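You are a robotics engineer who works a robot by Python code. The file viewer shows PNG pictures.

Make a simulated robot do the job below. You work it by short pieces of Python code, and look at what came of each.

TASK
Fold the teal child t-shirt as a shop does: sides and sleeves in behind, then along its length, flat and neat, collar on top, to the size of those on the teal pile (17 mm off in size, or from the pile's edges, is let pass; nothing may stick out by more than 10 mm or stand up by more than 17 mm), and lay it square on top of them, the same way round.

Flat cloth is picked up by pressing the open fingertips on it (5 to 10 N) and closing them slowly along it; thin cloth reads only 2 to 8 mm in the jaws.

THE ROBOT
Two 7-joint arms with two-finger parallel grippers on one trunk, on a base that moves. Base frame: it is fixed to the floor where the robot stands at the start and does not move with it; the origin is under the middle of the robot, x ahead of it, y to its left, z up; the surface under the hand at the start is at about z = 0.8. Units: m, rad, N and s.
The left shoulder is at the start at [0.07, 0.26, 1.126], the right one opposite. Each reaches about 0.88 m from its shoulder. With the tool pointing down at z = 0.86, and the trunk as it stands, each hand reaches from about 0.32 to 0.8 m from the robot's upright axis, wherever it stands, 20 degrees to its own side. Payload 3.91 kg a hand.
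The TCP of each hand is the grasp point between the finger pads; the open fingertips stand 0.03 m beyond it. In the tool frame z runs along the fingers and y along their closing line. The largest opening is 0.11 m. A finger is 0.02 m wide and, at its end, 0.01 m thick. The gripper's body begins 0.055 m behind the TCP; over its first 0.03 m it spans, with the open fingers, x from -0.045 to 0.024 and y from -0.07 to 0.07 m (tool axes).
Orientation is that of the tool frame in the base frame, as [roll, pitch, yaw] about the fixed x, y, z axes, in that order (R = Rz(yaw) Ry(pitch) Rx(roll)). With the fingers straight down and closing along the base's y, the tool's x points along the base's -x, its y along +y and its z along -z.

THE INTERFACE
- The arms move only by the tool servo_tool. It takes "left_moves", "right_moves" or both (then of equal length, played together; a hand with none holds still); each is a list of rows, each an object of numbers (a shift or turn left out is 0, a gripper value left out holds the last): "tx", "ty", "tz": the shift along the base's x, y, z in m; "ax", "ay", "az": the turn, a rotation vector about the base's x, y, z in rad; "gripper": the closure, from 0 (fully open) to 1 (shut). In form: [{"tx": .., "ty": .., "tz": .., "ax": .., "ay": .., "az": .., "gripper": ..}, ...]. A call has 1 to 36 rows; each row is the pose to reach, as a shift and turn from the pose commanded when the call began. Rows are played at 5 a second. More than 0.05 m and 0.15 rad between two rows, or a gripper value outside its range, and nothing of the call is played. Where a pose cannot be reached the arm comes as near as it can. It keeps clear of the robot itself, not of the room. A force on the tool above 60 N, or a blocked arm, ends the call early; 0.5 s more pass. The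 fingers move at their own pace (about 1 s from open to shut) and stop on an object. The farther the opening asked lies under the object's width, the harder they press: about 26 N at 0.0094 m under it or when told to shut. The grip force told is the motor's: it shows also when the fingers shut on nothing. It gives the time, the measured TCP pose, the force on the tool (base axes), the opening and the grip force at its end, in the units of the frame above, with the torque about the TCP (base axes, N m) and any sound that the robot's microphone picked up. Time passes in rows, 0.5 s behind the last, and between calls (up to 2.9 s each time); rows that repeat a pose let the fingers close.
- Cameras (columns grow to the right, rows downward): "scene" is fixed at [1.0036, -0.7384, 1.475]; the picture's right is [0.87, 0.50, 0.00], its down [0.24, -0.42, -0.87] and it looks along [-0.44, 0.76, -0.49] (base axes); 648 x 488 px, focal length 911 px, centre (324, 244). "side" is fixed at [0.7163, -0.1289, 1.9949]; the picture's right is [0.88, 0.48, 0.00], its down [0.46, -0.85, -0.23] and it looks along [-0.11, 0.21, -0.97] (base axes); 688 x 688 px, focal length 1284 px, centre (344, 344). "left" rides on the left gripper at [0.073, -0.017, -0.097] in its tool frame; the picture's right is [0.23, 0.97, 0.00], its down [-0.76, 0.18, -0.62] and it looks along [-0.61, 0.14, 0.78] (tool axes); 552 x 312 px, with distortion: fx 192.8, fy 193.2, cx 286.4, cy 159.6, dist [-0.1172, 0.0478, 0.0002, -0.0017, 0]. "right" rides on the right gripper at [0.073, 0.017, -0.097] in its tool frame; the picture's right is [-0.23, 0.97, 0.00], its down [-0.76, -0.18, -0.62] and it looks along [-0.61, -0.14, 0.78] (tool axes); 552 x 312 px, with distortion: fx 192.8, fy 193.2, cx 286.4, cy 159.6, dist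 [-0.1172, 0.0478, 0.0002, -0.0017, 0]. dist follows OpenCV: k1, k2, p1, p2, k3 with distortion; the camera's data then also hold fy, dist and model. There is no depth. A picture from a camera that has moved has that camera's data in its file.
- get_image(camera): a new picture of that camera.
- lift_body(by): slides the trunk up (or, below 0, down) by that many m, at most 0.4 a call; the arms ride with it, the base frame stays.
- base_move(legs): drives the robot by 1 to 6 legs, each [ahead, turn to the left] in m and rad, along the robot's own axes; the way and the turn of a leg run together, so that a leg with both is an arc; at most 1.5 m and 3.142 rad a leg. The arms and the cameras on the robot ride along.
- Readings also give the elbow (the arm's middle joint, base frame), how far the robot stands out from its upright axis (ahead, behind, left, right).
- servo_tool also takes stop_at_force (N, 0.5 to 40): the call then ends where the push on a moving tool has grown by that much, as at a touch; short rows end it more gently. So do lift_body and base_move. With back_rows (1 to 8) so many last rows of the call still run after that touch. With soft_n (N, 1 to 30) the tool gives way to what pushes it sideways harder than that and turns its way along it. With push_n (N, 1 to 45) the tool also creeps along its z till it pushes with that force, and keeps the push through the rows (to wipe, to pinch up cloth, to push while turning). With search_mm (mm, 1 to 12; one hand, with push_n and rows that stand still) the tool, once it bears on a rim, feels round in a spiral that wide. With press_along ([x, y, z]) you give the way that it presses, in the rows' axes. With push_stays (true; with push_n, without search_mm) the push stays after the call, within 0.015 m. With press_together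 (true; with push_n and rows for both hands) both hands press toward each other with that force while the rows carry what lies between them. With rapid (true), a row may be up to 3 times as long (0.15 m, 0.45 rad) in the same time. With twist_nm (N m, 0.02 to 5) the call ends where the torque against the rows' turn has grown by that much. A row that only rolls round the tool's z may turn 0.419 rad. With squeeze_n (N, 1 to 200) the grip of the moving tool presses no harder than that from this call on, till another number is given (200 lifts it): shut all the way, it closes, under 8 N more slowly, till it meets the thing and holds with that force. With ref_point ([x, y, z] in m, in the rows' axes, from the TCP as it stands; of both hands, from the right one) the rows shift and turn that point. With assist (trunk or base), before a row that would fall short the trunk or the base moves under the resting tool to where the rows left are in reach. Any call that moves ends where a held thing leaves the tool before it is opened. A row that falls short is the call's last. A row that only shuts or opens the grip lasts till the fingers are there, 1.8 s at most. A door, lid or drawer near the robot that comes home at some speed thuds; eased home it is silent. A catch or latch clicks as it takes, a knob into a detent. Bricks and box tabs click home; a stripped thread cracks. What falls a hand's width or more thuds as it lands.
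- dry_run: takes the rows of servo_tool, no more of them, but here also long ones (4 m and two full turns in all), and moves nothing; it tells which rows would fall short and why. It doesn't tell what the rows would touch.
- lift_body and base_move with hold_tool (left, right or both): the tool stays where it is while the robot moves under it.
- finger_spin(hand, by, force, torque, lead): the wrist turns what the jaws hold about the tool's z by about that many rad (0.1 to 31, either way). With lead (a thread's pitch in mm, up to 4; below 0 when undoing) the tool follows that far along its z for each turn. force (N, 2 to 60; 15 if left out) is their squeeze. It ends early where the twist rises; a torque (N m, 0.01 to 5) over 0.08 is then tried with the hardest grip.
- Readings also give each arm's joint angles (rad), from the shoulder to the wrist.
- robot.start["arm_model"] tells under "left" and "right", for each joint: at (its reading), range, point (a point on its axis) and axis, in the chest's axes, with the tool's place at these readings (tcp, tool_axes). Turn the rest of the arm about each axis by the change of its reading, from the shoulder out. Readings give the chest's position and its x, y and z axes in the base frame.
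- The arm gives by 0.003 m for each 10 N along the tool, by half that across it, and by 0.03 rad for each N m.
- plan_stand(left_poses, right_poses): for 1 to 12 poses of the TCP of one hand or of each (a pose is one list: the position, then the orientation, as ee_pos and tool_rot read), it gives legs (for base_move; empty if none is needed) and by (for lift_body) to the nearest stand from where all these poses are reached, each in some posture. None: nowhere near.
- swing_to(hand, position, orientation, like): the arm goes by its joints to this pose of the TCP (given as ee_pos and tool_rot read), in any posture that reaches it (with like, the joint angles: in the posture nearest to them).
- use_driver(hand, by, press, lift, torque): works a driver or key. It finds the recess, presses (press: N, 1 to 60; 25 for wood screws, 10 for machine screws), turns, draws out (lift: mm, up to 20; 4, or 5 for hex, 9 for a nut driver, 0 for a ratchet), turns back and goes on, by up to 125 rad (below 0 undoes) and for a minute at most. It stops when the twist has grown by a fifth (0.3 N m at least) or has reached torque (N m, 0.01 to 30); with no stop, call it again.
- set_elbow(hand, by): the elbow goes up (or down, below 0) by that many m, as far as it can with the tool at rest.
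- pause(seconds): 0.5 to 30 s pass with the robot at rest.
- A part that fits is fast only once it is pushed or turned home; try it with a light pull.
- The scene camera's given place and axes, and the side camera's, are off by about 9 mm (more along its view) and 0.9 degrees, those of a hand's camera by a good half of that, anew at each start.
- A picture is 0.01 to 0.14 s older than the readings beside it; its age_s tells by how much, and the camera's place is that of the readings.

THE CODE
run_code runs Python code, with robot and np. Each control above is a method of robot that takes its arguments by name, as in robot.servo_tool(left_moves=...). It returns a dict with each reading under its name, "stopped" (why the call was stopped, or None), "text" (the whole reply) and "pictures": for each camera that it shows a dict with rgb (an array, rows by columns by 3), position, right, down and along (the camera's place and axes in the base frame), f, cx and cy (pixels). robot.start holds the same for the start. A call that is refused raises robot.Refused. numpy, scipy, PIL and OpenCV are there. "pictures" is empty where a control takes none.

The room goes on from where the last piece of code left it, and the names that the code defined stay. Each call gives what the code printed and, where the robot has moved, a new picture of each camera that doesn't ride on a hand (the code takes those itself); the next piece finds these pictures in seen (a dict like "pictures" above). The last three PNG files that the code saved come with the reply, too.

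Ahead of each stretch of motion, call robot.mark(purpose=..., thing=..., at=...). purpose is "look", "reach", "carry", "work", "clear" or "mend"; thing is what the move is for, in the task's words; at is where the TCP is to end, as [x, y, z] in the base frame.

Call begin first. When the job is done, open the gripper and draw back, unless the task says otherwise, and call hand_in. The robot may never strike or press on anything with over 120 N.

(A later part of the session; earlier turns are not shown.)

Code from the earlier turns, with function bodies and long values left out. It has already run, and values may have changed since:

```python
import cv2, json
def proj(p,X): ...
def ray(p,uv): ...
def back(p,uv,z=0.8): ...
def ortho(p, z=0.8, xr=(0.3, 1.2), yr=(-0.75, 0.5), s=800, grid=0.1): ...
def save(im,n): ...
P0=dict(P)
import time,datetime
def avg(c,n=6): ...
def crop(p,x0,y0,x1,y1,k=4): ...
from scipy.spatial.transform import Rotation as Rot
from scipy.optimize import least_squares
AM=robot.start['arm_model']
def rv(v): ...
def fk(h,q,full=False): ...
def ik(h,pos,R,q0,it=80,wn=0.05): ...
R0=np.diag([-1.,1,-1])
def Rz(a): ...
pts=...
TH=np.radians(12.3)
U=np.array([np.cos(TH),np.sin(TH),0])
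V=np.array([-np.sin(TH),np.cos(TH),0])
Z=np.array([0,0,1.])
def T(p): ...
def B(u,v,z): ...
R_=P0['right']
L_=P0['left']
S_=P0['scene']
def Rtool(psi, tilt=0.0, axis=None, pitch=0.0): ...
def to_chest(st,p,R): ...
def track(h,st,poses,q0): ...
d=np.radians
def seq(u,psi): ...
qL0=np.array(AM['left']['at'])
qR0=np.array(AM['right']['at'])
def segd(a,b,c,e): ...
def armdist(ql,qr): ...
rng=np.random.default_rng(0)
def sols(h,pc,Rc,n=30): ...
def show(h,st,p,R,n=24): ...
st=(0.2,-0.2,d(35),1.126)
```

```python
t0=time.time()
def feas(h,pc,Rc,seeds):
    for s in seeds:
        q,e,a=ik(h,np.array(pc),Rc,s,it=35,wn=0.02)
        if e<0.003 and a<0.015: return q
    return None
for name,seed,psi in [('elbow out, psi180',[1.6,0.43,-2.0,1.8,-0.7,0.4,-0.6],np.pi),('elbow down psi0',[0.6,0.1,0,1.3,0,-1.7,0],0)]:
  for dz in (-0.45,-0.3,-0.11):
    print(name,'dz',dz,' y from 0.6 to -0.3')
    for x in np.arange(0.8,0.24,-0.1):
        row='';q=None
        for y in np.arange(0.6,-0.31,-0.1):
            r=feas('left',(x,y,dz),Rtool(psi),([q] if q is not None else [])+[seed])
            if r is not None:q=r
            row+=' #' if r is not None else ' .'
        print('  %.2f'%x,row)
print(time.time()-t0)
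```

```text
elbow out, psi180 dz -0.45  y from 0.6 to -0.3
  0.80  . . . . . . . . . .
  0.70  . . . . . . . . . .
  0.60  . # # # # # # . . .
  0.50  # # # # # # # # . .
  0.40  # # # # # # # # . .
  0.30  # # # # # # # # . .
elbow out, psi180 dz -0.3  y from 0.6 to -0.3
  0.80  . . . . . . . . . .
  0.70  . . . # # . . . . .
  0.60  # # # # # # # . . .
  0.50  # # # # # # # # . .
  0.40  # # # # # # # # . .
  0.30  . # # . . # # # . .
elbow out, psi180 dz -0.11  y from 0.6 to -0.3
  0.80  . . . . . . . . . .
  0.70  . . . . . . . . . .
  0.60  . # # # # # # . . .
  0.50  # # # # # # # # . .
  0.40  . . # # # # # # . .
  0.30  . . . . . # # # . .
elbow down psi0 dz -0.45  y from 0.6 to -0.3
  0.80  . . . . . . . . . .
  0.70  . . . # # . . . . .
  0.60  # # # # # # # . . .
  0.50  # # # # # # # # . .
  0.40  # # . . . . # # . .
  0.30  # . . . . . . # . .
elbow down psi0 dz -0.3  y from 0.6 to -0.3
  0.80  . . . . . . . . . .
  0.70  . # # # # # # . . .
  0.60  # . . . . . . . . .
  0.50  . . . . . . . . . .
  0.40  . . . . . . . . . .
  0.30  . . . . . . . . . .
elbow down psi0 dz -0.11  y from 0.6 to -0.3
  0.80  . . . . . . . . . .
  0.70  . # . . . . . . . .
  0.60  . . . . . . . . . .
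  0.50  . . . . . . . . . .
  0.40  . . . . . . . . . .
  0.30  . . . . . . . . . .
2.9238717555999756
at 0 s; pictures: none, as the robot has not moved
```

```python
LOG=[];PICS=[]
def st_of(r):
    x,y,hd=r['robot x, y, heading']; t=T(np.array([x,y,0.])); return (t[0],t[1],hd-TH,r['chest position'][2])
def rep(r):
    global last
    last=r; LOG.append(r)
    print('t=%.1f stopped=%s'%(r['clock'],r['stopped']),'stand',np.round(st_of(r),3))
    for h in ('left','right'):
        print(' ',h,'T',T(np.array(r[h+'_ee_pos'])).round(4),'rot',r[h+'_tool_rot'],'F',r[h+'_ft_force'],'w',r[h+'_width'],'g',r[h+'_grip_force'],'q',np.round(r[h+'_joint angles'],2))
def pic(c,n=3):
    p=avg(c,n); p['cam']=c; p['state']=last; PICS.append(p); return p
last=robot.start
for c in ('left','right'):
    P0[c]['cam']=c;P0[c]['state']=last;PICS.append(P0[c])
s0=st_of(last); A=np.array([0.16,-0.17]); dv=A-np.array(s0[:2]); ang=np.arctan2(dv[1],dv[0])
print(s0,ang,np.linalg.norm(dv))
robot.mark(purpose='reach',thing='teal child t-shirt',at=B(0.75,-0.40,1.05).tolist())
r=robot.base_move(legs=[[0,float(ang-s0[2])],[float(np.linalg.norm(dv)),0]]); rep(r)
pl=pic('left');pr=pic('right')
save(crop(pl,0,0,552,312,2),'a.png');save(crop(pr,0,0,552,312,2),'b.png')
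```

```text
(np.float64(0.003389545836201963), np.float64(-0.0013531367352510738), np.float64(-0.21867549799530256), 1.1259) -0.8223870907107194 0.23014907960369949
t=3.8 stopped=None stand [ 0.158 -0.173 -0.832  1.126]
  left T [ 0.746 -0.409  1.049] rot [3.142, -0.002, 2.526] F [0.5, -0.3, 0.0] w 0.11 g 0.1 q [ 2.28  0.43 -2.26  1.53 -1.25  0.65  2.56]
  right T [ 0.368 -0.616  1.068] rot [-3.142, -0.002, 2.527] F [0.0, -0.3, -0.1] w 0.11 g 0.0 q [ 2.62  0.15 -2.48  1.96 -0.58  0.73 -3.01]
at 4 s; pictures: scene, side, a.png, b.png
```

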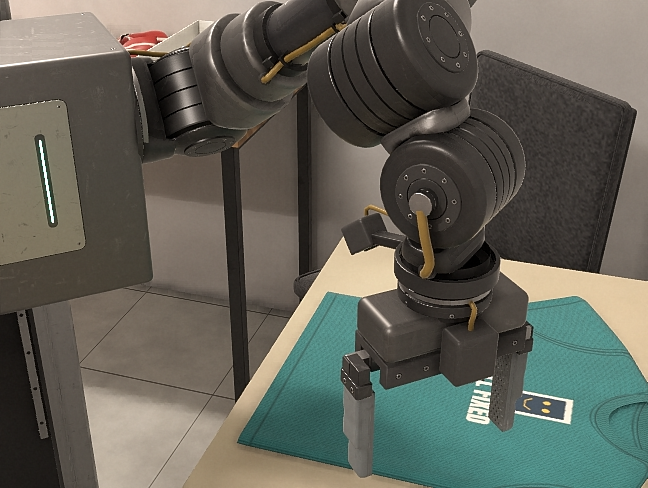

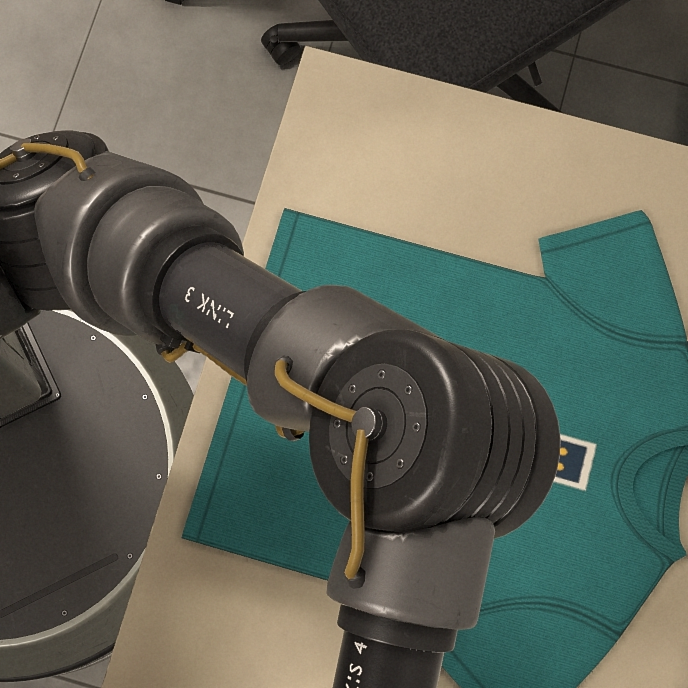

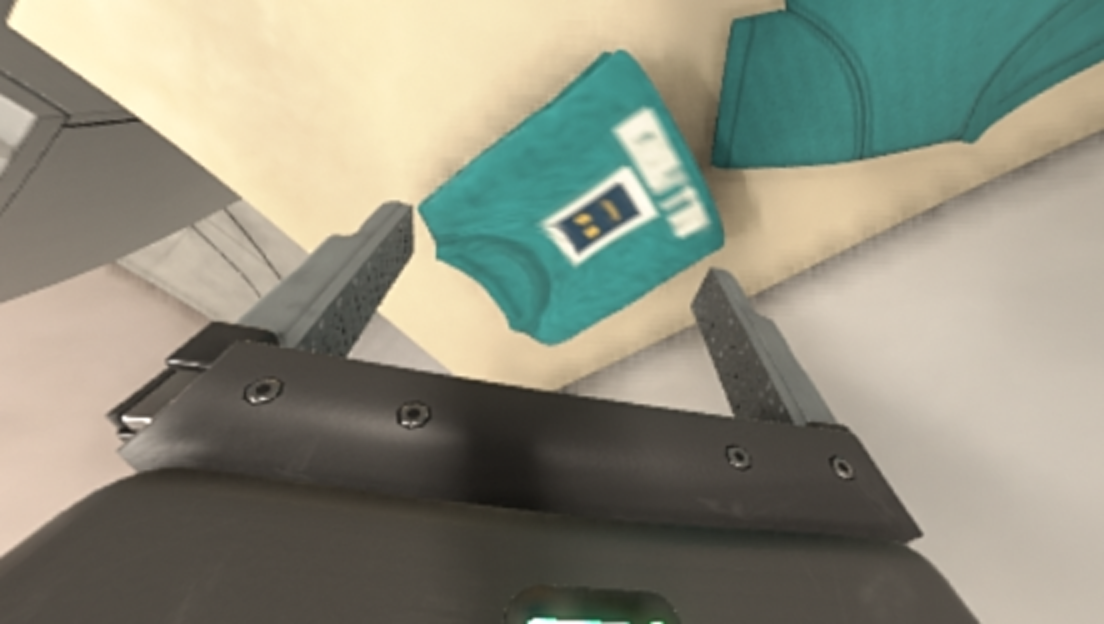

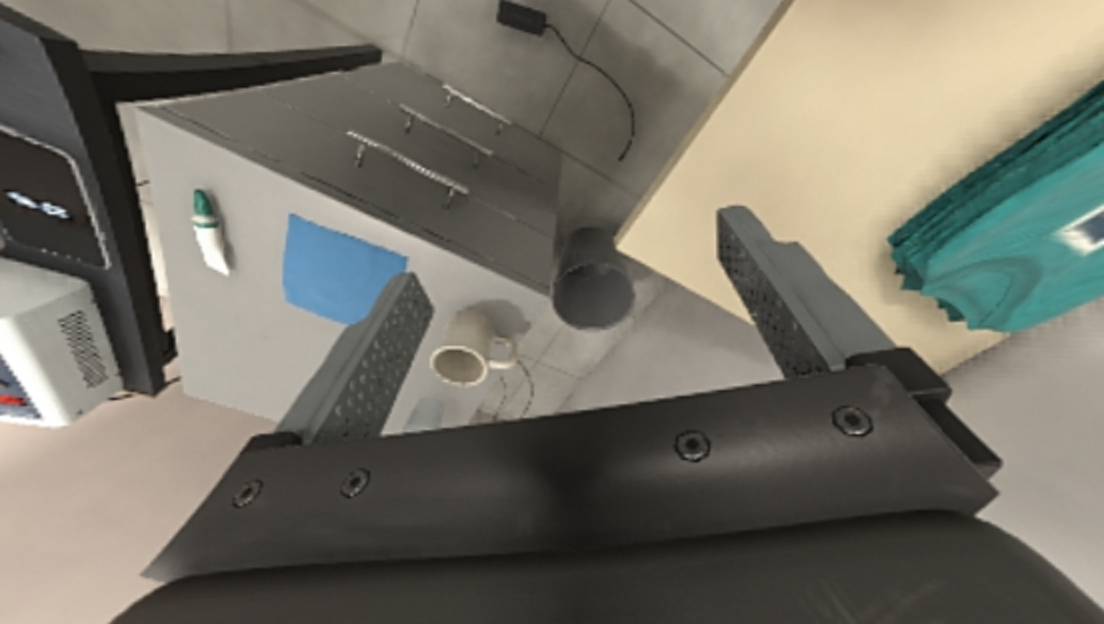

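```python
def orthoT(p,z=0.8,ur=(0.4,1.05),vr=(-0.72,0.32),s=1000,grid=0.05):
    H=int(round((ur[1]-ur[0])*s));W=int(round((vr[1]-vr[0])*s))
    us=ur[1]-(np.arange(H))/s; vs=vr[1]-(np.arange(W))/s
    X=us[:,None,None]*U+vs[None,:,None]*V+z*Z
    uv=np.nan_to_num(proj(p,X),nan=-10).astype(np.float32)
    im=cv2.remap(p['rgb'],uv[...,0],uv[...,1],cv2.INTER_CUBIC)
    if grid:
        ov=im.copy()
        for x in np.arange(np.ceil(ur[0]/grid)*grid,ur[1],grid):
            r=int(round((ur[1]-x)*s)); cv2.line(ov,(0,r),(W,r),(255,0,0),1)
            for o in (im,ov): cv2.putText(o,'%.2f'%x,(2,r-2),0,0.4,(255,0,0),1)
        for y in np.arange(np.ceil(vr[0]/grid)*grid,vr[1],grid):
            c=int(round((vr[1]-y)*s)); cv2.line(ov,(c,0),(c,H),(255,0,0),1)
            for o in (im,ov): cv2.putText(o,'%.2f'%y,(c+2,12),0,0.4,(255,0,0),1)
        im=cv2.addWeighted(im,0.75,ov,0.25,0)
    return im
rows=[]
for z in (0.84,0.86):
    rows.append(np.hstack([orthoT(p,z,(0.66,0.98),(-0.62,-0.3),1400) for p in (P0['left'],pl,pr)]))
save(np.vstack(rows),'a.png')
save(crop(pl,200,15,380,185,6),'b.png')
save(orthoT(P0['side'],0.803,(0.44,1.02),(-0.36,0.3),1600),'c.png')
```

```text
at 4 s; pictures: a.png, b.png, c.png
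```

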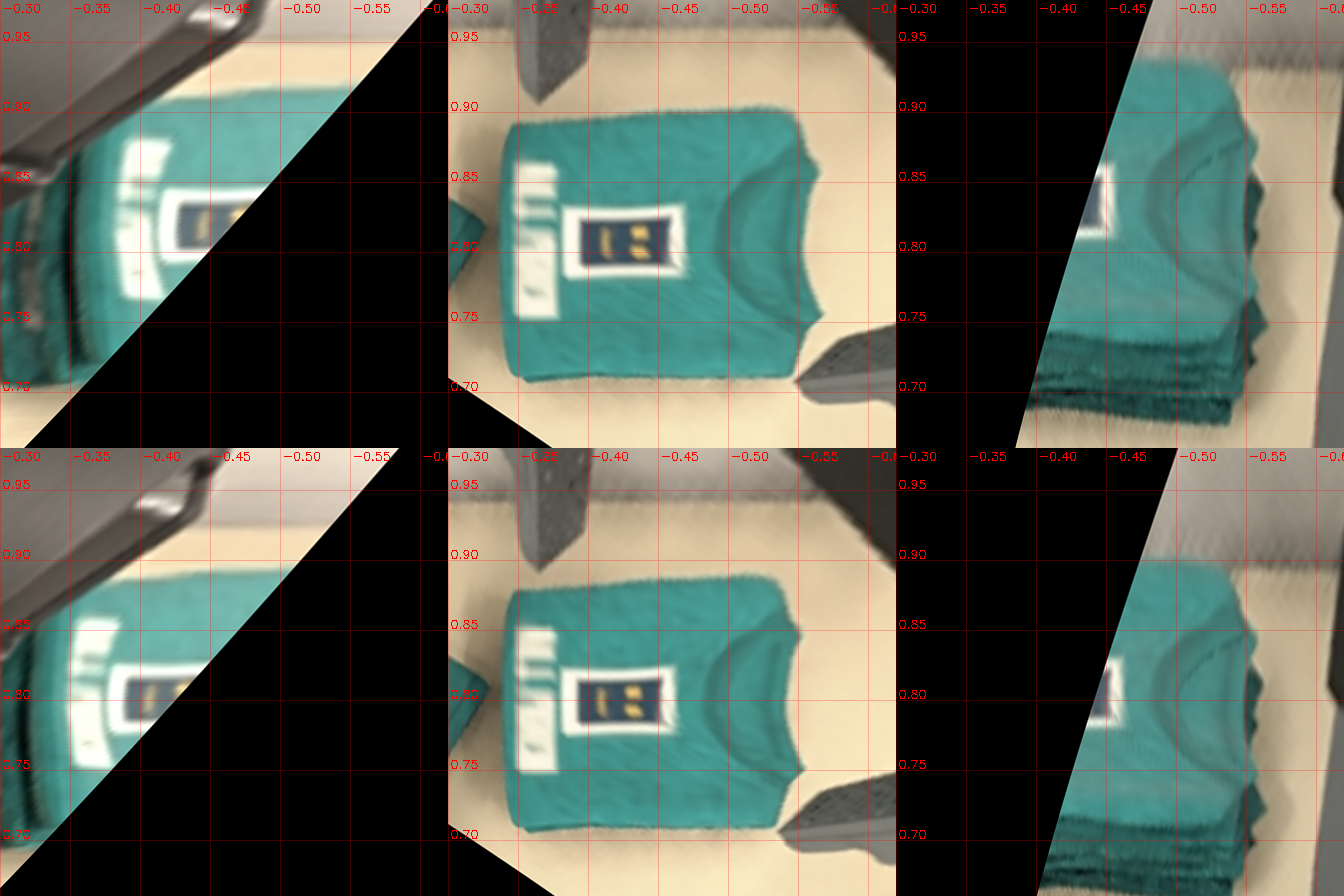

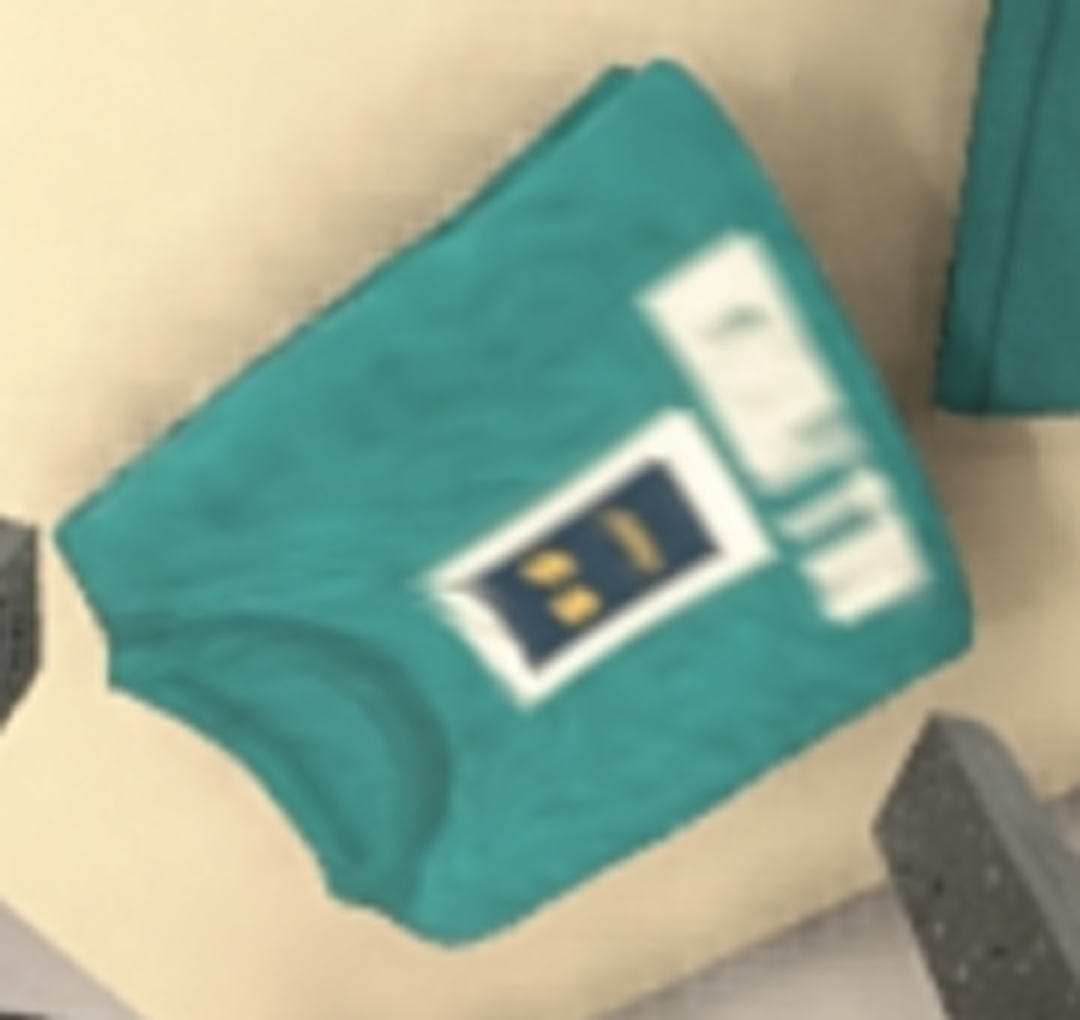

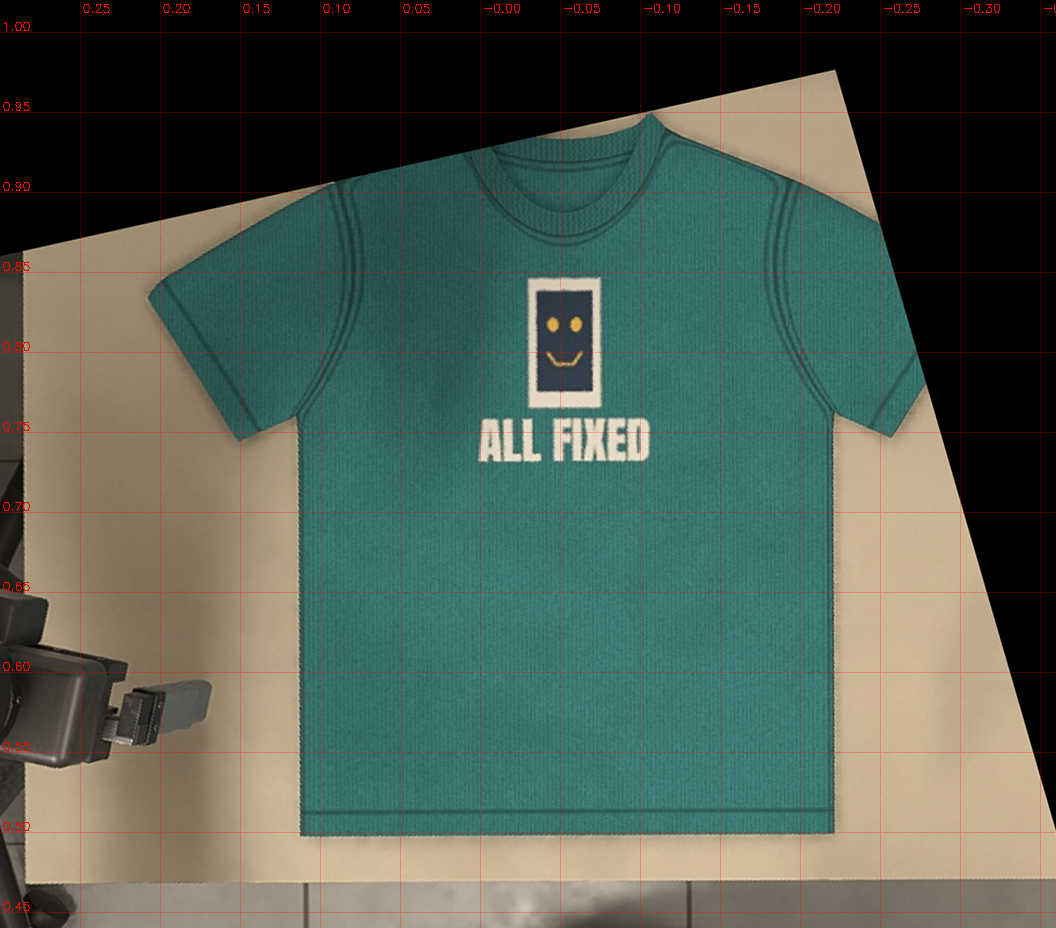

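```python
def toolR(r,h): return Rot.from_euler('xyz',r[h+'_tool_rot']).as_matrix()
def tool2w(r,h,x): return np.array(r[h+'_ee_pos'])+np.asarray(x)@toolR(r,h).T
sc1=avg('scene',3); st1=last
def overlay(p,r,h,k=3):
    im=cv2.resize(p['rgb'],None,fx=k,fy=k,interpolation=cv2.INTER_CUBIC)
    w=r[h+'_width']/2; sy=-0.017 if h=='left' else 0.017
    pts=[(sx*0.01,s*(w+t),0.03) for sx in (-1,1) for s in (-1,1) for t in (0,0.01)]
    for q in proj(p,tool2w(r,h,pts)): cv2.circle(im,tuple(np.round((q+0.5)*k-0.5).astype(int)),2,(255,0,0),-1)
    for q in proj(p,tool2w(r,h,[(x,sy,-0.11) for x in (0.06,0.073,0.09,0.1,0.11)]+[(0.073,sy,-0.097)])): cv2.circle(im,tuple(np.round((q+0.5)*k-0.5).astype(int)),2,(255,255,0),-1)
    return im
save(overlay(sc1,st1,'left')[3*180:,3*300:3*580],'a.png')
save(overlay(P0['scene'],robot.start,'left')[:3*190,3*320:3*500],'b.png')
save(np.vstack([overlay(pl,st1,'left',4)[4*80:4*190,4*150:4*420],overlay(pr,st1,'right',4)[4*80:4*190,4*150:4*420]]),'c.png')
```

```text
code11:10: RuntimeWarning: invalid value encountered in cast
  for q in proj(p,tool2w(r,h,[(x,sy,-0.11) for x in (0.06,0.073,0.09,0.1,0.11)]+[(0.073,sy,-0.097)])): cv2.circle(im,tuple(np.round((q+0.5)*k-0.5).astype(int)),2,(255,255,0),-1)
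Traceback (most recent call last):
  File "code11", line 14, in <module>
    save(np.vstack([overlay(pl,st1,'left',4)[4*80:4*190,4*150:4*420],overlay(pr,st1,'right',4)[4*80:4*190,4*150:4*420]]),'c.png')
                    ~~~~~~~^^^^^^^^^^^^^^^^^
  File "code11", line 10, in overlay
    for q in proj(p,tool2w(r,h,[(x,sy,-0.11) for x in (0.06,0.073,0.09,0.1,0.11)]+[(0.073,sy,-0.097)])): cv2.circle(im,tuple(np.round((q+0.5)*k-0.5).astype(int)),2,(255,255,0),-1)
                                                                                                         ~~~~~~~~~~^^^^^^^^^^^^^^^^^^^^^^^^^^^^^^^^^^^^^^^^^^^^^^^^^^^^^^^^^^^^^^^^
cv2.error: OpenCV(4.12.0) :-1: error: (-5:Bad argument) in function 'circle'
> Overload resolution failed:
>  - Can't parse 'center'. Sequence item with index 0 has a wrong type
>  - Can't parse 'center'. Sequence item with index 0 has a wrong type
at 4 s; pictures: a.png, b.png
```

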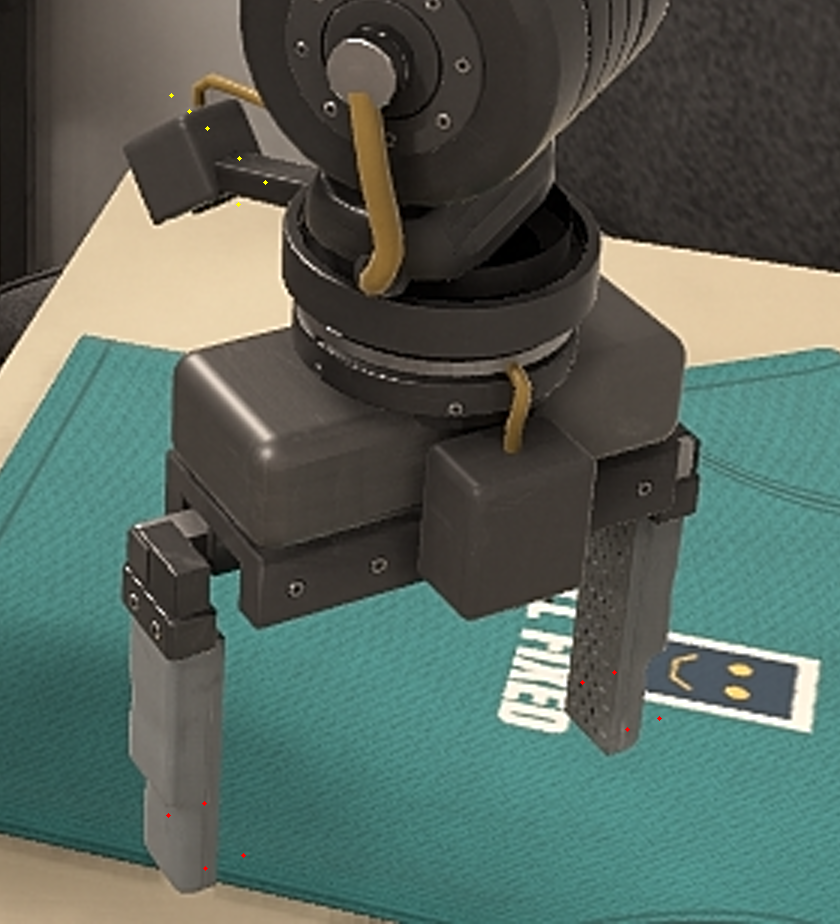

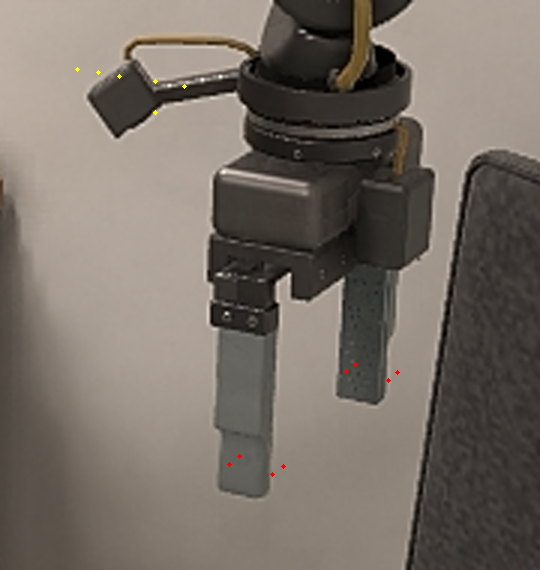

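```python
st=(0.158,-0.173,d(15),1.126)
show('left',st,(0.52,-0.1475,0.833),Rtool(0),40)
show('right',st,(0.89,-0.1475,0.833),Rtool(np.pi),40)
st=(0.158,-0.173,d(20),1.126)
show('left',st,(0.52,-0.1475,0.833),Rtool(0),40)
show('right',st,(0.89,-0.1475,0.833),Rtool(np.pi),40)
robot.mark(purpose='reach',thing='teal child t-shirt',at=B(0.64,0.24,1.05).tolist())
r=robot.base_move(legs=[[0,float(d(15)-st_of(last)[2])]]); rep(r)
pl2=pic('left');pr2=pic('right'); sd2=avg('side',3); sc2=avg('scene',3); st2=last
save(crop(pl2,0,0,552,312,2),'a.png');save(crop(pr2,0,0,552,312,2),'b.png')
```

```text
left [ 0.52  -0.147  0.833] chest [ 0.356 -0.069 -0.293] 4
     [ 1.82 -0.27 -1.94  1.87 -1.09  0.11 -2.86] elbow [0.42 0.13 0.08]
     [ 1.95 -0.32 -2.07  1.89 -0.88  0.16 -2.8 ] elbow [0.4  0.12 0.11]
     [ 1.95 -0.32 -2.08  1.89 -0.88  0.16 -2.8 ] elbow [0.4  0.12 0.12]
     [ 1.98 -0.33 -2.11  1.89 -0.82  0.17 -2.79] elbow [0.4  0.11 0.12]
right [ 0.89  -0.147  0.833] chest [ 0.714 -0.165 -0.293] 11
     [ 1.05 -0.13 -0.04  0.79 -0.1  -1.85 -2.65] elbow [ 0.41 -0.21 -0.16]
     [ 1.06 -0.13 -0.02  0.78 -0.17 -1.85 -2.6 ] elbow [ 0.41 -0.21 -0.16]
     [ 1.1  -0.12  0.09  0.69 -0.56 -1.83 -2.27] elbow [ 0.42 -0.22 -0.14]
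     [ 1.24 -0.22 -0.15  0.38  0.94 -1.66  2.72] elbow [ 0.43 -0.17 -0.09]
     [ 1.26 -0.23 -0.12  0.33  0.97 -1.62  2.69] elbow [ 0.43 -0.17 -0.08]
     [ 1.31 -0.04 -0.04  0.24 -0.99 -1.54 -1.84] elbow [ 0.44 -0.24 -0.07]
left [ 0.52  -0.147  0.833] chest [ 0.349 -0.1   -0.293] 7
     [ 1.79 -0.34 -1.9   1.78 -1.13  0.13 -2.95] elbow [0.41 0.11 0.07]
     [ 1.8  -0.34 -1.91  1.78 -1.12  0.13 -2.95] elbow [0.41 0.11 0.07]
     [ 1.82 -0.34 -1.93  1.78 -1.1   0.14 -2.94] elbow [0.41 0.11 0.07]
     [ 1.83 -0.35 -1.93  1.79 -1.08  0.14 -2.94] elbow [0.41 0.1  0.08]
     [ 1.89 -0.37 -1.99  1.8  -0.99  0.17 -2.91] elbow [0.4  0.1  0.09]
     [ 1.93 -0.39 -2.04  1.81 -0.91  0.19 -2.89] elbow [0.39 0.09 0.11]
     [ 1.94 -0.39 -2.05  1.81 -0.89  0.2  -2.88] elbow [0.39 0.09 0.11]
right [ 0.89  -0.147  0.833] chest [ 0.697 -0.226 -0.293] 24
     [ 0.97 -0.06  0.04  0.98 -0.18 -1.95 -2.6 ] elbow [ 0.4  -0.24 -0.19]
     [ 1.03 -0.07  0.27  0.85 -0.77 -1.96 -2.14] elbow [ 0.41 -0.24 -0.17]
     [ 1.15 -0.02  0.33  0.57 -1.19 -1.9  -1.74] elbow [ 0.43 -0.26 -0.13]
     [ 1.63 -0.13  2.28  0.5   1.24  0.64  1.46] elbow [ 0.45 -0.23  0.  ]
     [ 1.63  0.03 -2.29  0.52 -1.23  0.64 -0.64] elbow [ 0.45 -0.25  0.  ]
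     [ 1.66  0.05 -2.34  0.61 -1.15  0.67 -0.55] elbow [ 0.45 -0.26  0.01]
t=7.1 stopped=None stand [ 0.158 -0.168  0.259  1.126]
  left T [0.637 0.239 1.049] rot [3.142, 0.0, -2.667] F [0.1, -0.3, 0.2] w 0.11 g 0.1 q [ 2.28  0.43 -2.26  1.54 -1.25  0.65  2.56]
  right T [ 0.645 -0.192  1.068] rot [3.14, 0.0, -2.665] F [0.2, 0.1, -0.1] w 0.11 g 0.0 q [ 2.62  0.15 -2.48  1.96 -0.58  0.73 -3.01]
at 7 s; pictures: scene, side, a.png, b.png
```

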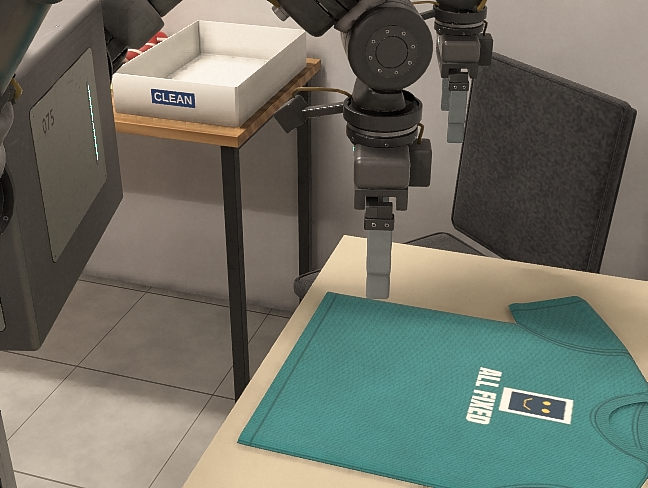

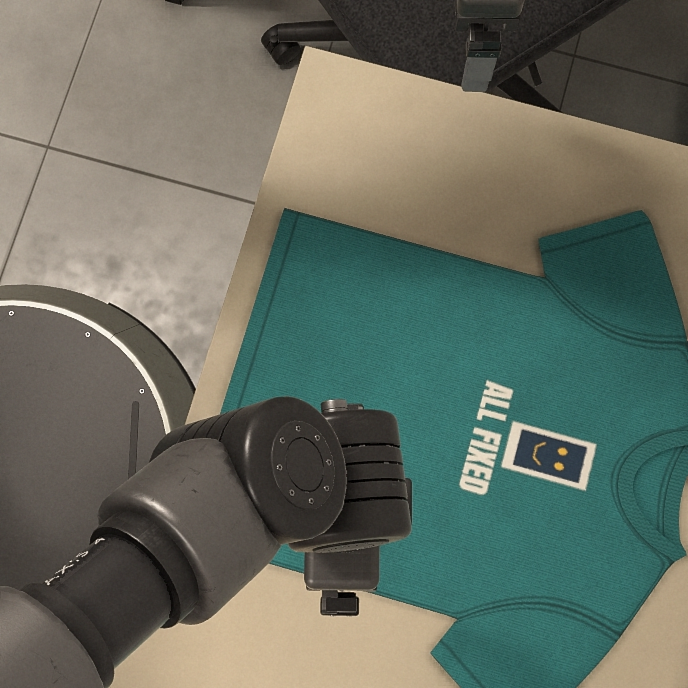

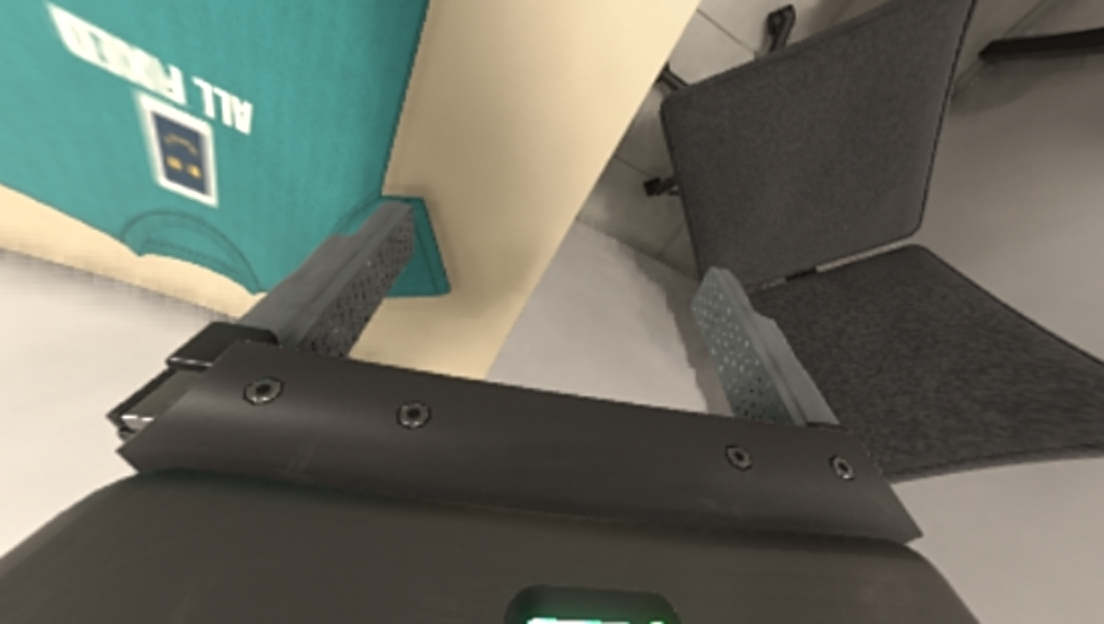

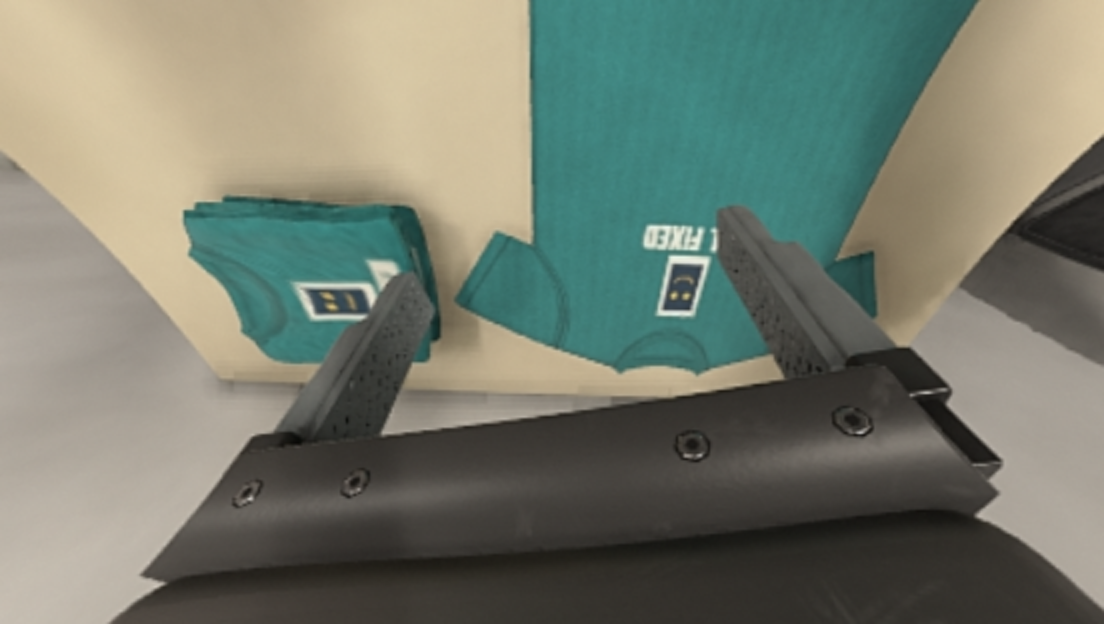

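```python
F={k:T(back(P0['side'],v,0.803))[0] for k,v in pts.items() if k not in('tab1','tab2','shR')} if isinstance(pts,dict) else None
F['frameT']=np.array([0.84,-0.0525,0.803]);F['textL']=np.array([0.746,-0.005,0.803]);F['textR']=np.array([0.746,-0.1,0.803])
def patch(p,c,hw,z=0.803):
    im=orthoT(p,z,(c[0]-hw,c[0]+hw),(c[1]-hw,c[1]+hw),1000,0).astype(np.float32)
    g=im[...,0]/(im[...,1]+5)
    return g
views={'L0':(P0['left'],['pitL','slvLlo','slvLhi','slvRlo']),'R0':(P0['right'],['hemL','hemR','pitL','slvLlo','slvLhi','pitR','slvRlo']),
 'L1':(pl,['slvRlo','colR']),'L2':(pl2,['pitL','slvLhi','colR','frameT','textL','textR']),'R2':(pr2,['pitR','slvRlo','colR','frameT','textR','slvLlo']),
 'SC':(P0['scene'],['hemL','hemR','pitL','slvLlo','slvLhi','frameT','textL','textR','tabc'])}
OBS=[]
for k,c in F.items(): OBS.append(('side',P0['side'],k,proj(P0['side'],B(*c)),0.5))
for vn,(p,fs) in views.items():
    for k in fs:
        c=F[k]; t=cv2.GaussianBlur(patch(P0['side'],c,0.018),(0,0),1.5); 
        if k=='colR': t=t[12:,12:]; off=12
        else: off=0
        s=patch(p,c,0.045); m=cv2.matchTemplate(s,t,cv2.TM_CCOEFF_NORMED); _,sc,_,loc=cv2.minMaxLoc(m)
        du=-(loc[1]-27-off)/1000; dv=-(loc[0]-27-off)/1000
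        print(vn,k,round(sc,2),du,dv)
        if sc>0.85: OBS.append((p.get('cam','scene'),p,k,proj(p,B(c[0]+du,c[1]+dv,0.803)),0.8))
def tile(items,k=10,hw=14):
    out=[]
    for p,(x,y) in items:
        x=int(round(x));y=int(round(y)); im=cv2.copyMakeBorder(p['rgb'],hw,hw,hw,hw,0)[y:y+2*hw+1,x:x+2*hw+1]
        im=cv2.resize(im,None,fx=k,fy=k,interpolation=cv2.INTER_CUBIC); c=hw*k+k//2
        cv2.drawMarker(im,(c,c),(255,0,0),cv2.MARKER_CROSS,9,1); cv2.putText(im,'%d,%d'%(x,y),(3,14),0,0.5,(255,0,0),1); out.append(im)
    while len(out)%4: out.append(0*out[0])
    return np.vstack([np.hstack(out[i:i+4]) for i in range(0,len(out),4)])
save(tile([(P0['right'],(134,164)),(pl,(4,12)),(pr,(308,123)),(pr2,(110,189)),(P0['right'],(540,183)),(pl,(356,83)),(pr2,(227,150)),(pr2,(348,187)),(pl2,(129,146)),(P0['scene'],(378,298)),(sc2,(378,298)),(sd2,(476,90))]),'a.png')
```

```text
L0 pitL 1.0 0.004 -0.011
L0 slvLlo 1.0 0.004 -0.011
L0 slvLhi 0.99 0.003 -0.013
L0 slvRlo 0.99 0.002 -0.014
R0 hemL 0.64 0.027 -0.003
R0 hemR 1.0 -0.001 -0.005
R0 pitL 0.99 0.008 -0.007
R0 slvLlo 0.99 0.01 -0.005
R0 slvLhi 0.98 0.009 -0.006
R0 pitR 0.98 0.0 -0.009
R0 slvRlo 0.98 0.001 -0.012
L1 slvRlo 0.79 0.006 -0.015
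L1 colR 0.54 0.036 0.004
L2 pitL 0.72 0.001 -0.01
L2 slvLhi 0.99 0.006 -0.013
L2 colR 0.49 0.039 0.007
L2 frameT 0.94 0.005 -0.012
L2 textL 0.99 0.005 -0.011
L2 textR 0.85 0.005 -0.011
R2 pitR 1.0 -0.001 -0.01
R2 slvRlo 1.0 -0.001 -0.011
R2 colR 0.63 0.037 0.007
R2 frameT 0.96 0.003 -0.01
R2 textR 0.98 0.002 -0.01
R2 slvLlo 0.99 0.006 -0.006
SC hemL 0.99 0.005 -0.027
SC hemR 0.99 0.002 -0.019
SC pitL 0.95 0.001 -0.027
SC slvLlo 0.99 0.001 -0.025
SC slvLhi 0.96 -0.002 -0.027
SC frameT 0.98 -0.001 -0.023
SC textL 0.98 0.0 -0.024
SC textR 0.98 0.0 -0.022
SC tabc 0.62 0.008 -0.027
at 7 s; pictures: a.png
```

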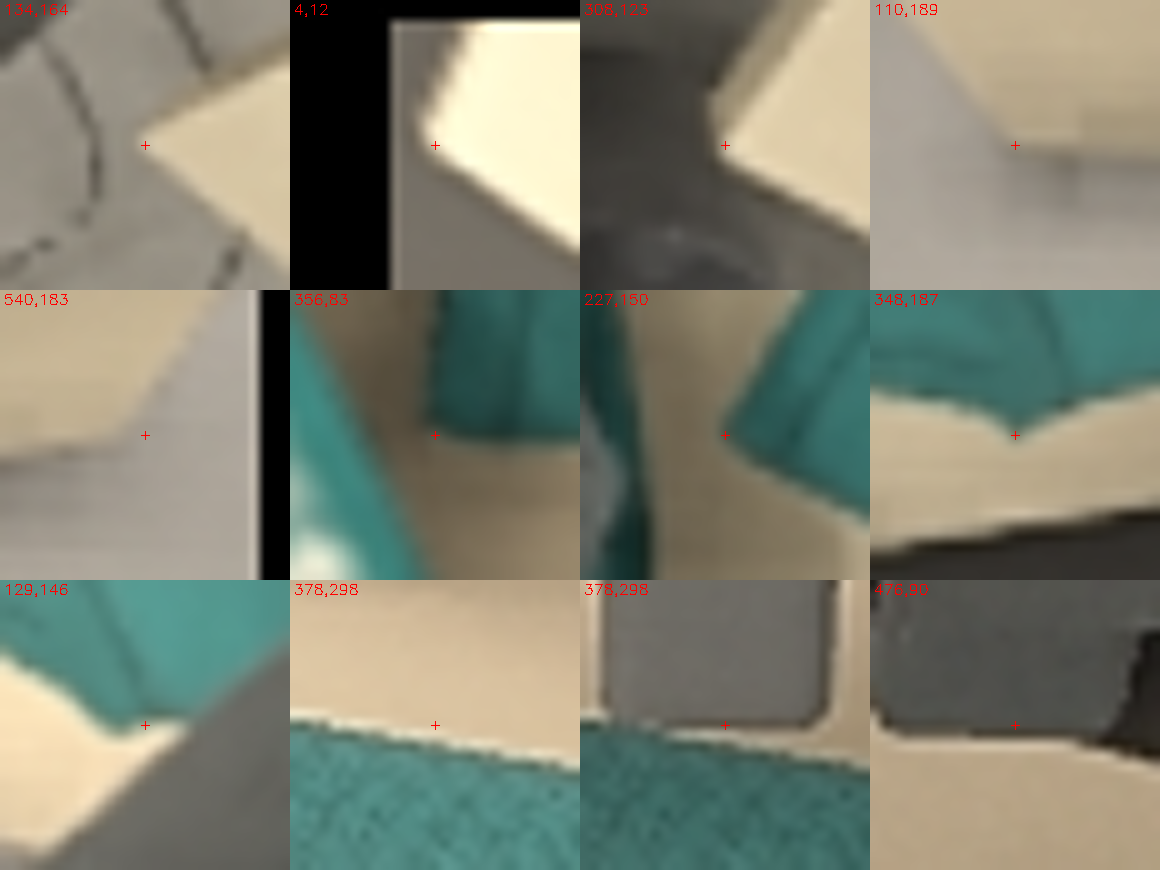

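```python
for cam,p,k,uv in [('right',P0['right'],'tabNR',(133.8,163.8)),('left',pl,'tabNR',(2.5,11.3)),('right',pr,'tabNR',(307.3,123.8)),('right',pr2,'tabFR',(109.5,189)),('right',P0['right'],'tabFL',(537.5,183)),
   ('left',pl,'slvRhi',(354.8,83)),('right',pr2,'slvRhi',(226.7,150)),('right',pr2,'colL',(348,187.2)),('left',pl2,'colL',(126.5,147)),('right',pr2,'colR',(309,186.3)),('left',pl2,'colR',(69,127.5)),('left',pl,'colR',(486,71)),('scene',P0['scene'],'tabc',(343,235.5))]:
    OBS.append((cam,p,k,np.array(uv),1.0))
    if k not in F: F[k]=T(back(p,uv,0.8))[0]
FIX=[('scene',sc2,tool2w(st2,'right',(0,-0.065,0.03)),(377,298.5)),('scene',P0['scene'],tool2w(robot.start,'left',(0,-0.065,0.03)),(400.8,165.2)),('scene',P0['scene'],tool2w(robot.start,'right',(0,-0.065,0.03)),(107,281)),('side',sd2,tool2w(st2,'left',(0,-0.065,0.03)),(474,91)),('side',P0['side'],tool2w(robot.start,'left',(0,-0.065,0.03)),(383.5,177.5))]
CAMS=['side','scene','left','right']; CAL={c:np.zeros(6) for c in CAMS}
def corr(p,c=None,x=None):
    if x is None: x=CAL[c or p['cam']]
    Rc=np.stack([p['right'],p['down'],p['along']],1); Rn=Rc@rv(x[3:]); q=dict(p)
    q['position']=p['position']+Rc@x[:3]; q['right'],q['down'],q['along']=Rn.T; return q
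def BA():
    global FT,ZT
    keys=list(F)
    def pt(x,k):
        i=keys.index(k); a=x[25+3*i:28+3*i]
        return a
    def res(x):
        r=[]
        for cam,p,k,uv,s in OBS:
            j=CAMS.index(cam); r+=list((proj(corr(p,x=x[6*j:6*j+6]),B(*pt(x,k)))-uv)/s)
        for cam,p,X,uv in FIX:
            j=CAMS.index(cam); r+=list((proj(corr(p,x=x[6*j:6*j+6]),X)-uv)/1.5)
        for j,c in enumerate(CAMS):
            f=1 if j<2 else 0.55
            r+=list(x[6*j:6*j+6]/(f*np.array([.005,.005,.008,.009,.009,.009])))
        for k in keys:
            if k.startswith('pile'): continue
            r.append((pt(x,k)[2]-x[24]-(0 if k.startswith('tab') else 0.003))/0.001)
        if ZPRI: r.append((x[24]-ZPRI)/0.001)
        return np.array(r)
    x0=np.r_[np.concatenate([CAL[c] for c in CAMS]),0.8,np.concatenate([F[k] for k in keys])]
    s=least_squares(res,x0,loss='soft_l1',x_scale=0.005); x=s.x
    cov=np.linalg.inv(s.jac.T@s.jac); sd=np.sqrt(np.diag(cov))
    for j,c in enumerate(CAMS): CAL[c]=x[6*j:6*j+6]; print(c,(CAL[c]*1000).round(1),(sd[6*j:6*j+6]*1000).round(1))
    ZT=x[24]; print('table z',round(ZT,4),sd[24].round(4),'rms',np.sqrt(np.mean(s.fun**2)))
    FT={k:pt(x,k) for k in keys}
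    for i,k in enumerate(keys): print(k,[round(float(a),4) for a in FT[k]],(sd[25+3*i:28+3*i]*1000).round(1))
ZPRI=None
BA()
```

```text
side [ 0.2 -0.8 -0.9 -5.6  0.1  7.8] [4.  4.3 3.5 3.9 3.7 3. ]
scene [ 2.2 -1.9 -2.6  7.8  1.7  1.6] [3.4 2.9 4.  3.  3.1 3.2]
left [ 3.5  0.7 -0.2  0.4 -1.5  3. ] [2.1 1.9 1.7 4.  3.4 2.9]
right [ 2.7 -0.   3.4 -1.4  1.9 -7.2] [2.  1.9 1.8 4.  3.1 3. ]
table z 0.8011 0.0018 rms 0.45858567712584675
hemL [0.502, 0.1065, 0.804] [1.2 1.4 1.9]
hemR [0.5007, -0.2264, 0.8038] [1.3 1.5 1.8]
pitL [0.7635, 0.107, 0.8042] [1.2 1.5 1.9]
slvLlo [0.7485, 0.1436, 0.8049] [1.2 1.5 2. ]
slvLhi [0.84, 0.1991, 0.8049] [1.5 1.7 2.1]
pitR [0.7618, -0.2277, 0.8039] [1.5 1.5 2. ]
slvRlo [0.7478, -0.264, 0.8046] [1.5 1.6 2. ]
colR [0.9509, -0.1165, 0.8036] [1.8 1.7 2. ]
tabc [0.4717, 0.2783, 0.8009] [1.4 1.8 2. ]
frameT [0.8415, -0.0606, 0.8042] [1.4 1.5 1.9]
textL [0.7479, -0.0124, 0.8041] [1.2 1.3 1.9]
textR [0.7473, -0.1072, 0.804] [1.3 1.4 1.9]
tabNR [0.4695, -0.6962, 0.8005] [1.7 2.2 2.1]
tabFR [0.9937, -0.7014, 0.8011] [6.  6.1 2. ]
tabFL [1.0005, 0.2784, 0.8011] [6.6 4.  2. ]
slvRhi [0.8375, -0.3211, 0.8041] [2.3 1.9 2. ]
colL [0.9501, -0.0074, 0.8039] [3.2 2.6 2. ]
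at 7 s; pictures: none, as the robot has not moved
```

```python
QT=Rz(TH)
def cur(h,r=None):
    r=r or last; return T(np.array(r[h+'_ee_pos'])),QT.T@toolR(r,h)
def rows(h,poses,ref=None):
    p0,Ra=ref or cur(h); out=[]; prev=np.zeros(3)
    for p,R,g in poses:
        t=QT@(np.asarray(p)-p0); a=QT@Rot.from_matrix(R@Ra.T).as_rotvec()
        n=np.linalg.norm(a)
        if n>1e-6:
            alt=a*(1-2*np.pi/n)
            if np.linalg.norm(alt-prev)<np.linalg.norm(a-prev): a=alt
        prev=a
        o=dict(tx=float(t[0]),ty=float(t[1]),tz=float(t[2]),ax=float(a[0]),ay=float(a[1]),az=float(a[2]))
        if g is not None:o['gripper']=float(np.clip(g,0,1))
        out.append(o)
    return out
def steps(h,poses):
    ps=[cur(h)]+[(p,R) for p,R,g in poses]
    return max(np.linalg.norm(np.asarray(a[0])-b[0]) for a,b in zip(ps,ps[1:])),max(Rot.from_matrix(a[1]@b[1].T).magnitude() for a,b in zip(ps,ps[1:]))
def args(L,R):
    kw={}
    if L: kw['left_moves']=rows('left',L)
    if R: kw['right_moves']=rows('right',R)
    return kw
def dry(L,R):
    for h,x in (('left',L),('right',R)):
        if x: print(h,len(x),'max step',np.round(steps(h,x),3))
    print(robot.dry_run(**args(L,R))['text'])
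def go(L,R,**kw):
    r=robot.servo_tool(**args(L,R),**kw); rep(r); return r
def ease(n,k=0.25):
    # trapezoid speed profile, n samples ending at 1
    t=(np.arange(n)+0.5)/n; v=np.minimum(1,np.minimum(t,1-t)/k+0.1); s=np.cumsum(v); return s/s[-1]
def bez(P,s):
    P=[np.asarray(p,float) for p in P]
    while len(P)>1: P=[a+(b-a)*s for a,b in zip(P,P[1:])]
    return P[0]
def sm(s,a,b): t=np.clip((s-a)/(b-a),0,1); return t*t*(3-2*t)
def G(w): return 1-w/0.11
def sim(L,R,st=None,ql=None,qr=None,pr_=True):
    st=st or st_of(last)
    a=track('left',st,[(p,r) for p,r,g in L],last['left_joint angles'] if ql is None else ql); b=track('right',st,[(p,r) for p,r,g in R],last['right_joint angles'] if qr is None else qr)
    if pr_:
        print('Lerr',np.array([x[1] for x in a]).max().round(4),'Rerr',np.array([x[1] for x in b]).max().round(4),'armdist',min(armdist(x[0],y[0]) for x,y in zip(a,b)).round(3),'q end',a[-1][0].round(2),b[-1][0].round(2))
    return a,b
ZTAB=0.801; VC=-0.0603; BF=0.094
n=27; S=ease(n,0.12); S2=ease(n,0.3)
pL,_=cur('left');pR,_=cur('right'); ps0=st_of(last)[2]
tL=np.array([0.522,VC-BF,0.842]); PIT=-d(6)
tipR=np.array([0.886,VC-BF,0.812]); RR1=Rtool(-np.pi,pitch=PIT); tR=tipR-RR1[:,2]*0.03
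print(RR1[:,2],tR)
L=[(bez([pL,pL+[-0.05,-0.15,-0.03],tL+[0,0,0.12],tL],s2),Rtool(ps0+(-np.pi-ps0)*s),G(0.045)*sm(s,0.1,0.7)) for s,s2 in zip(S,S2)]
R=[(bez([pR,pR+[0.12,0,-0.04],tR+[-0.02,0,0.09],tR],s2),Rtool(ps0+(-np.pi-ps0)*s,pitch=PIT*s),G(0.045)*sm(s,0.1,0.7)) for s,s2 in zip(S,S2)]
dry(L,R); _=sim(L,R)
```

```text
[ 0.105  0.    -0.995] [ 0.883 -0.154  0.842]
left 27 max step [0.028 0.14 ]
right 27 max step [0.018 0.14 ]
every row is in reach
Lerr 0.0 Rerr 0.0 armdist 0.191 q end [ 1.81 -0.28 -1.89  1.84 -1.14  0.13  0.27] [ 1.64  0.   -2.08  0.6  -1.25  0.38 -0.64]
at 7 s; pictures: scene, side
```

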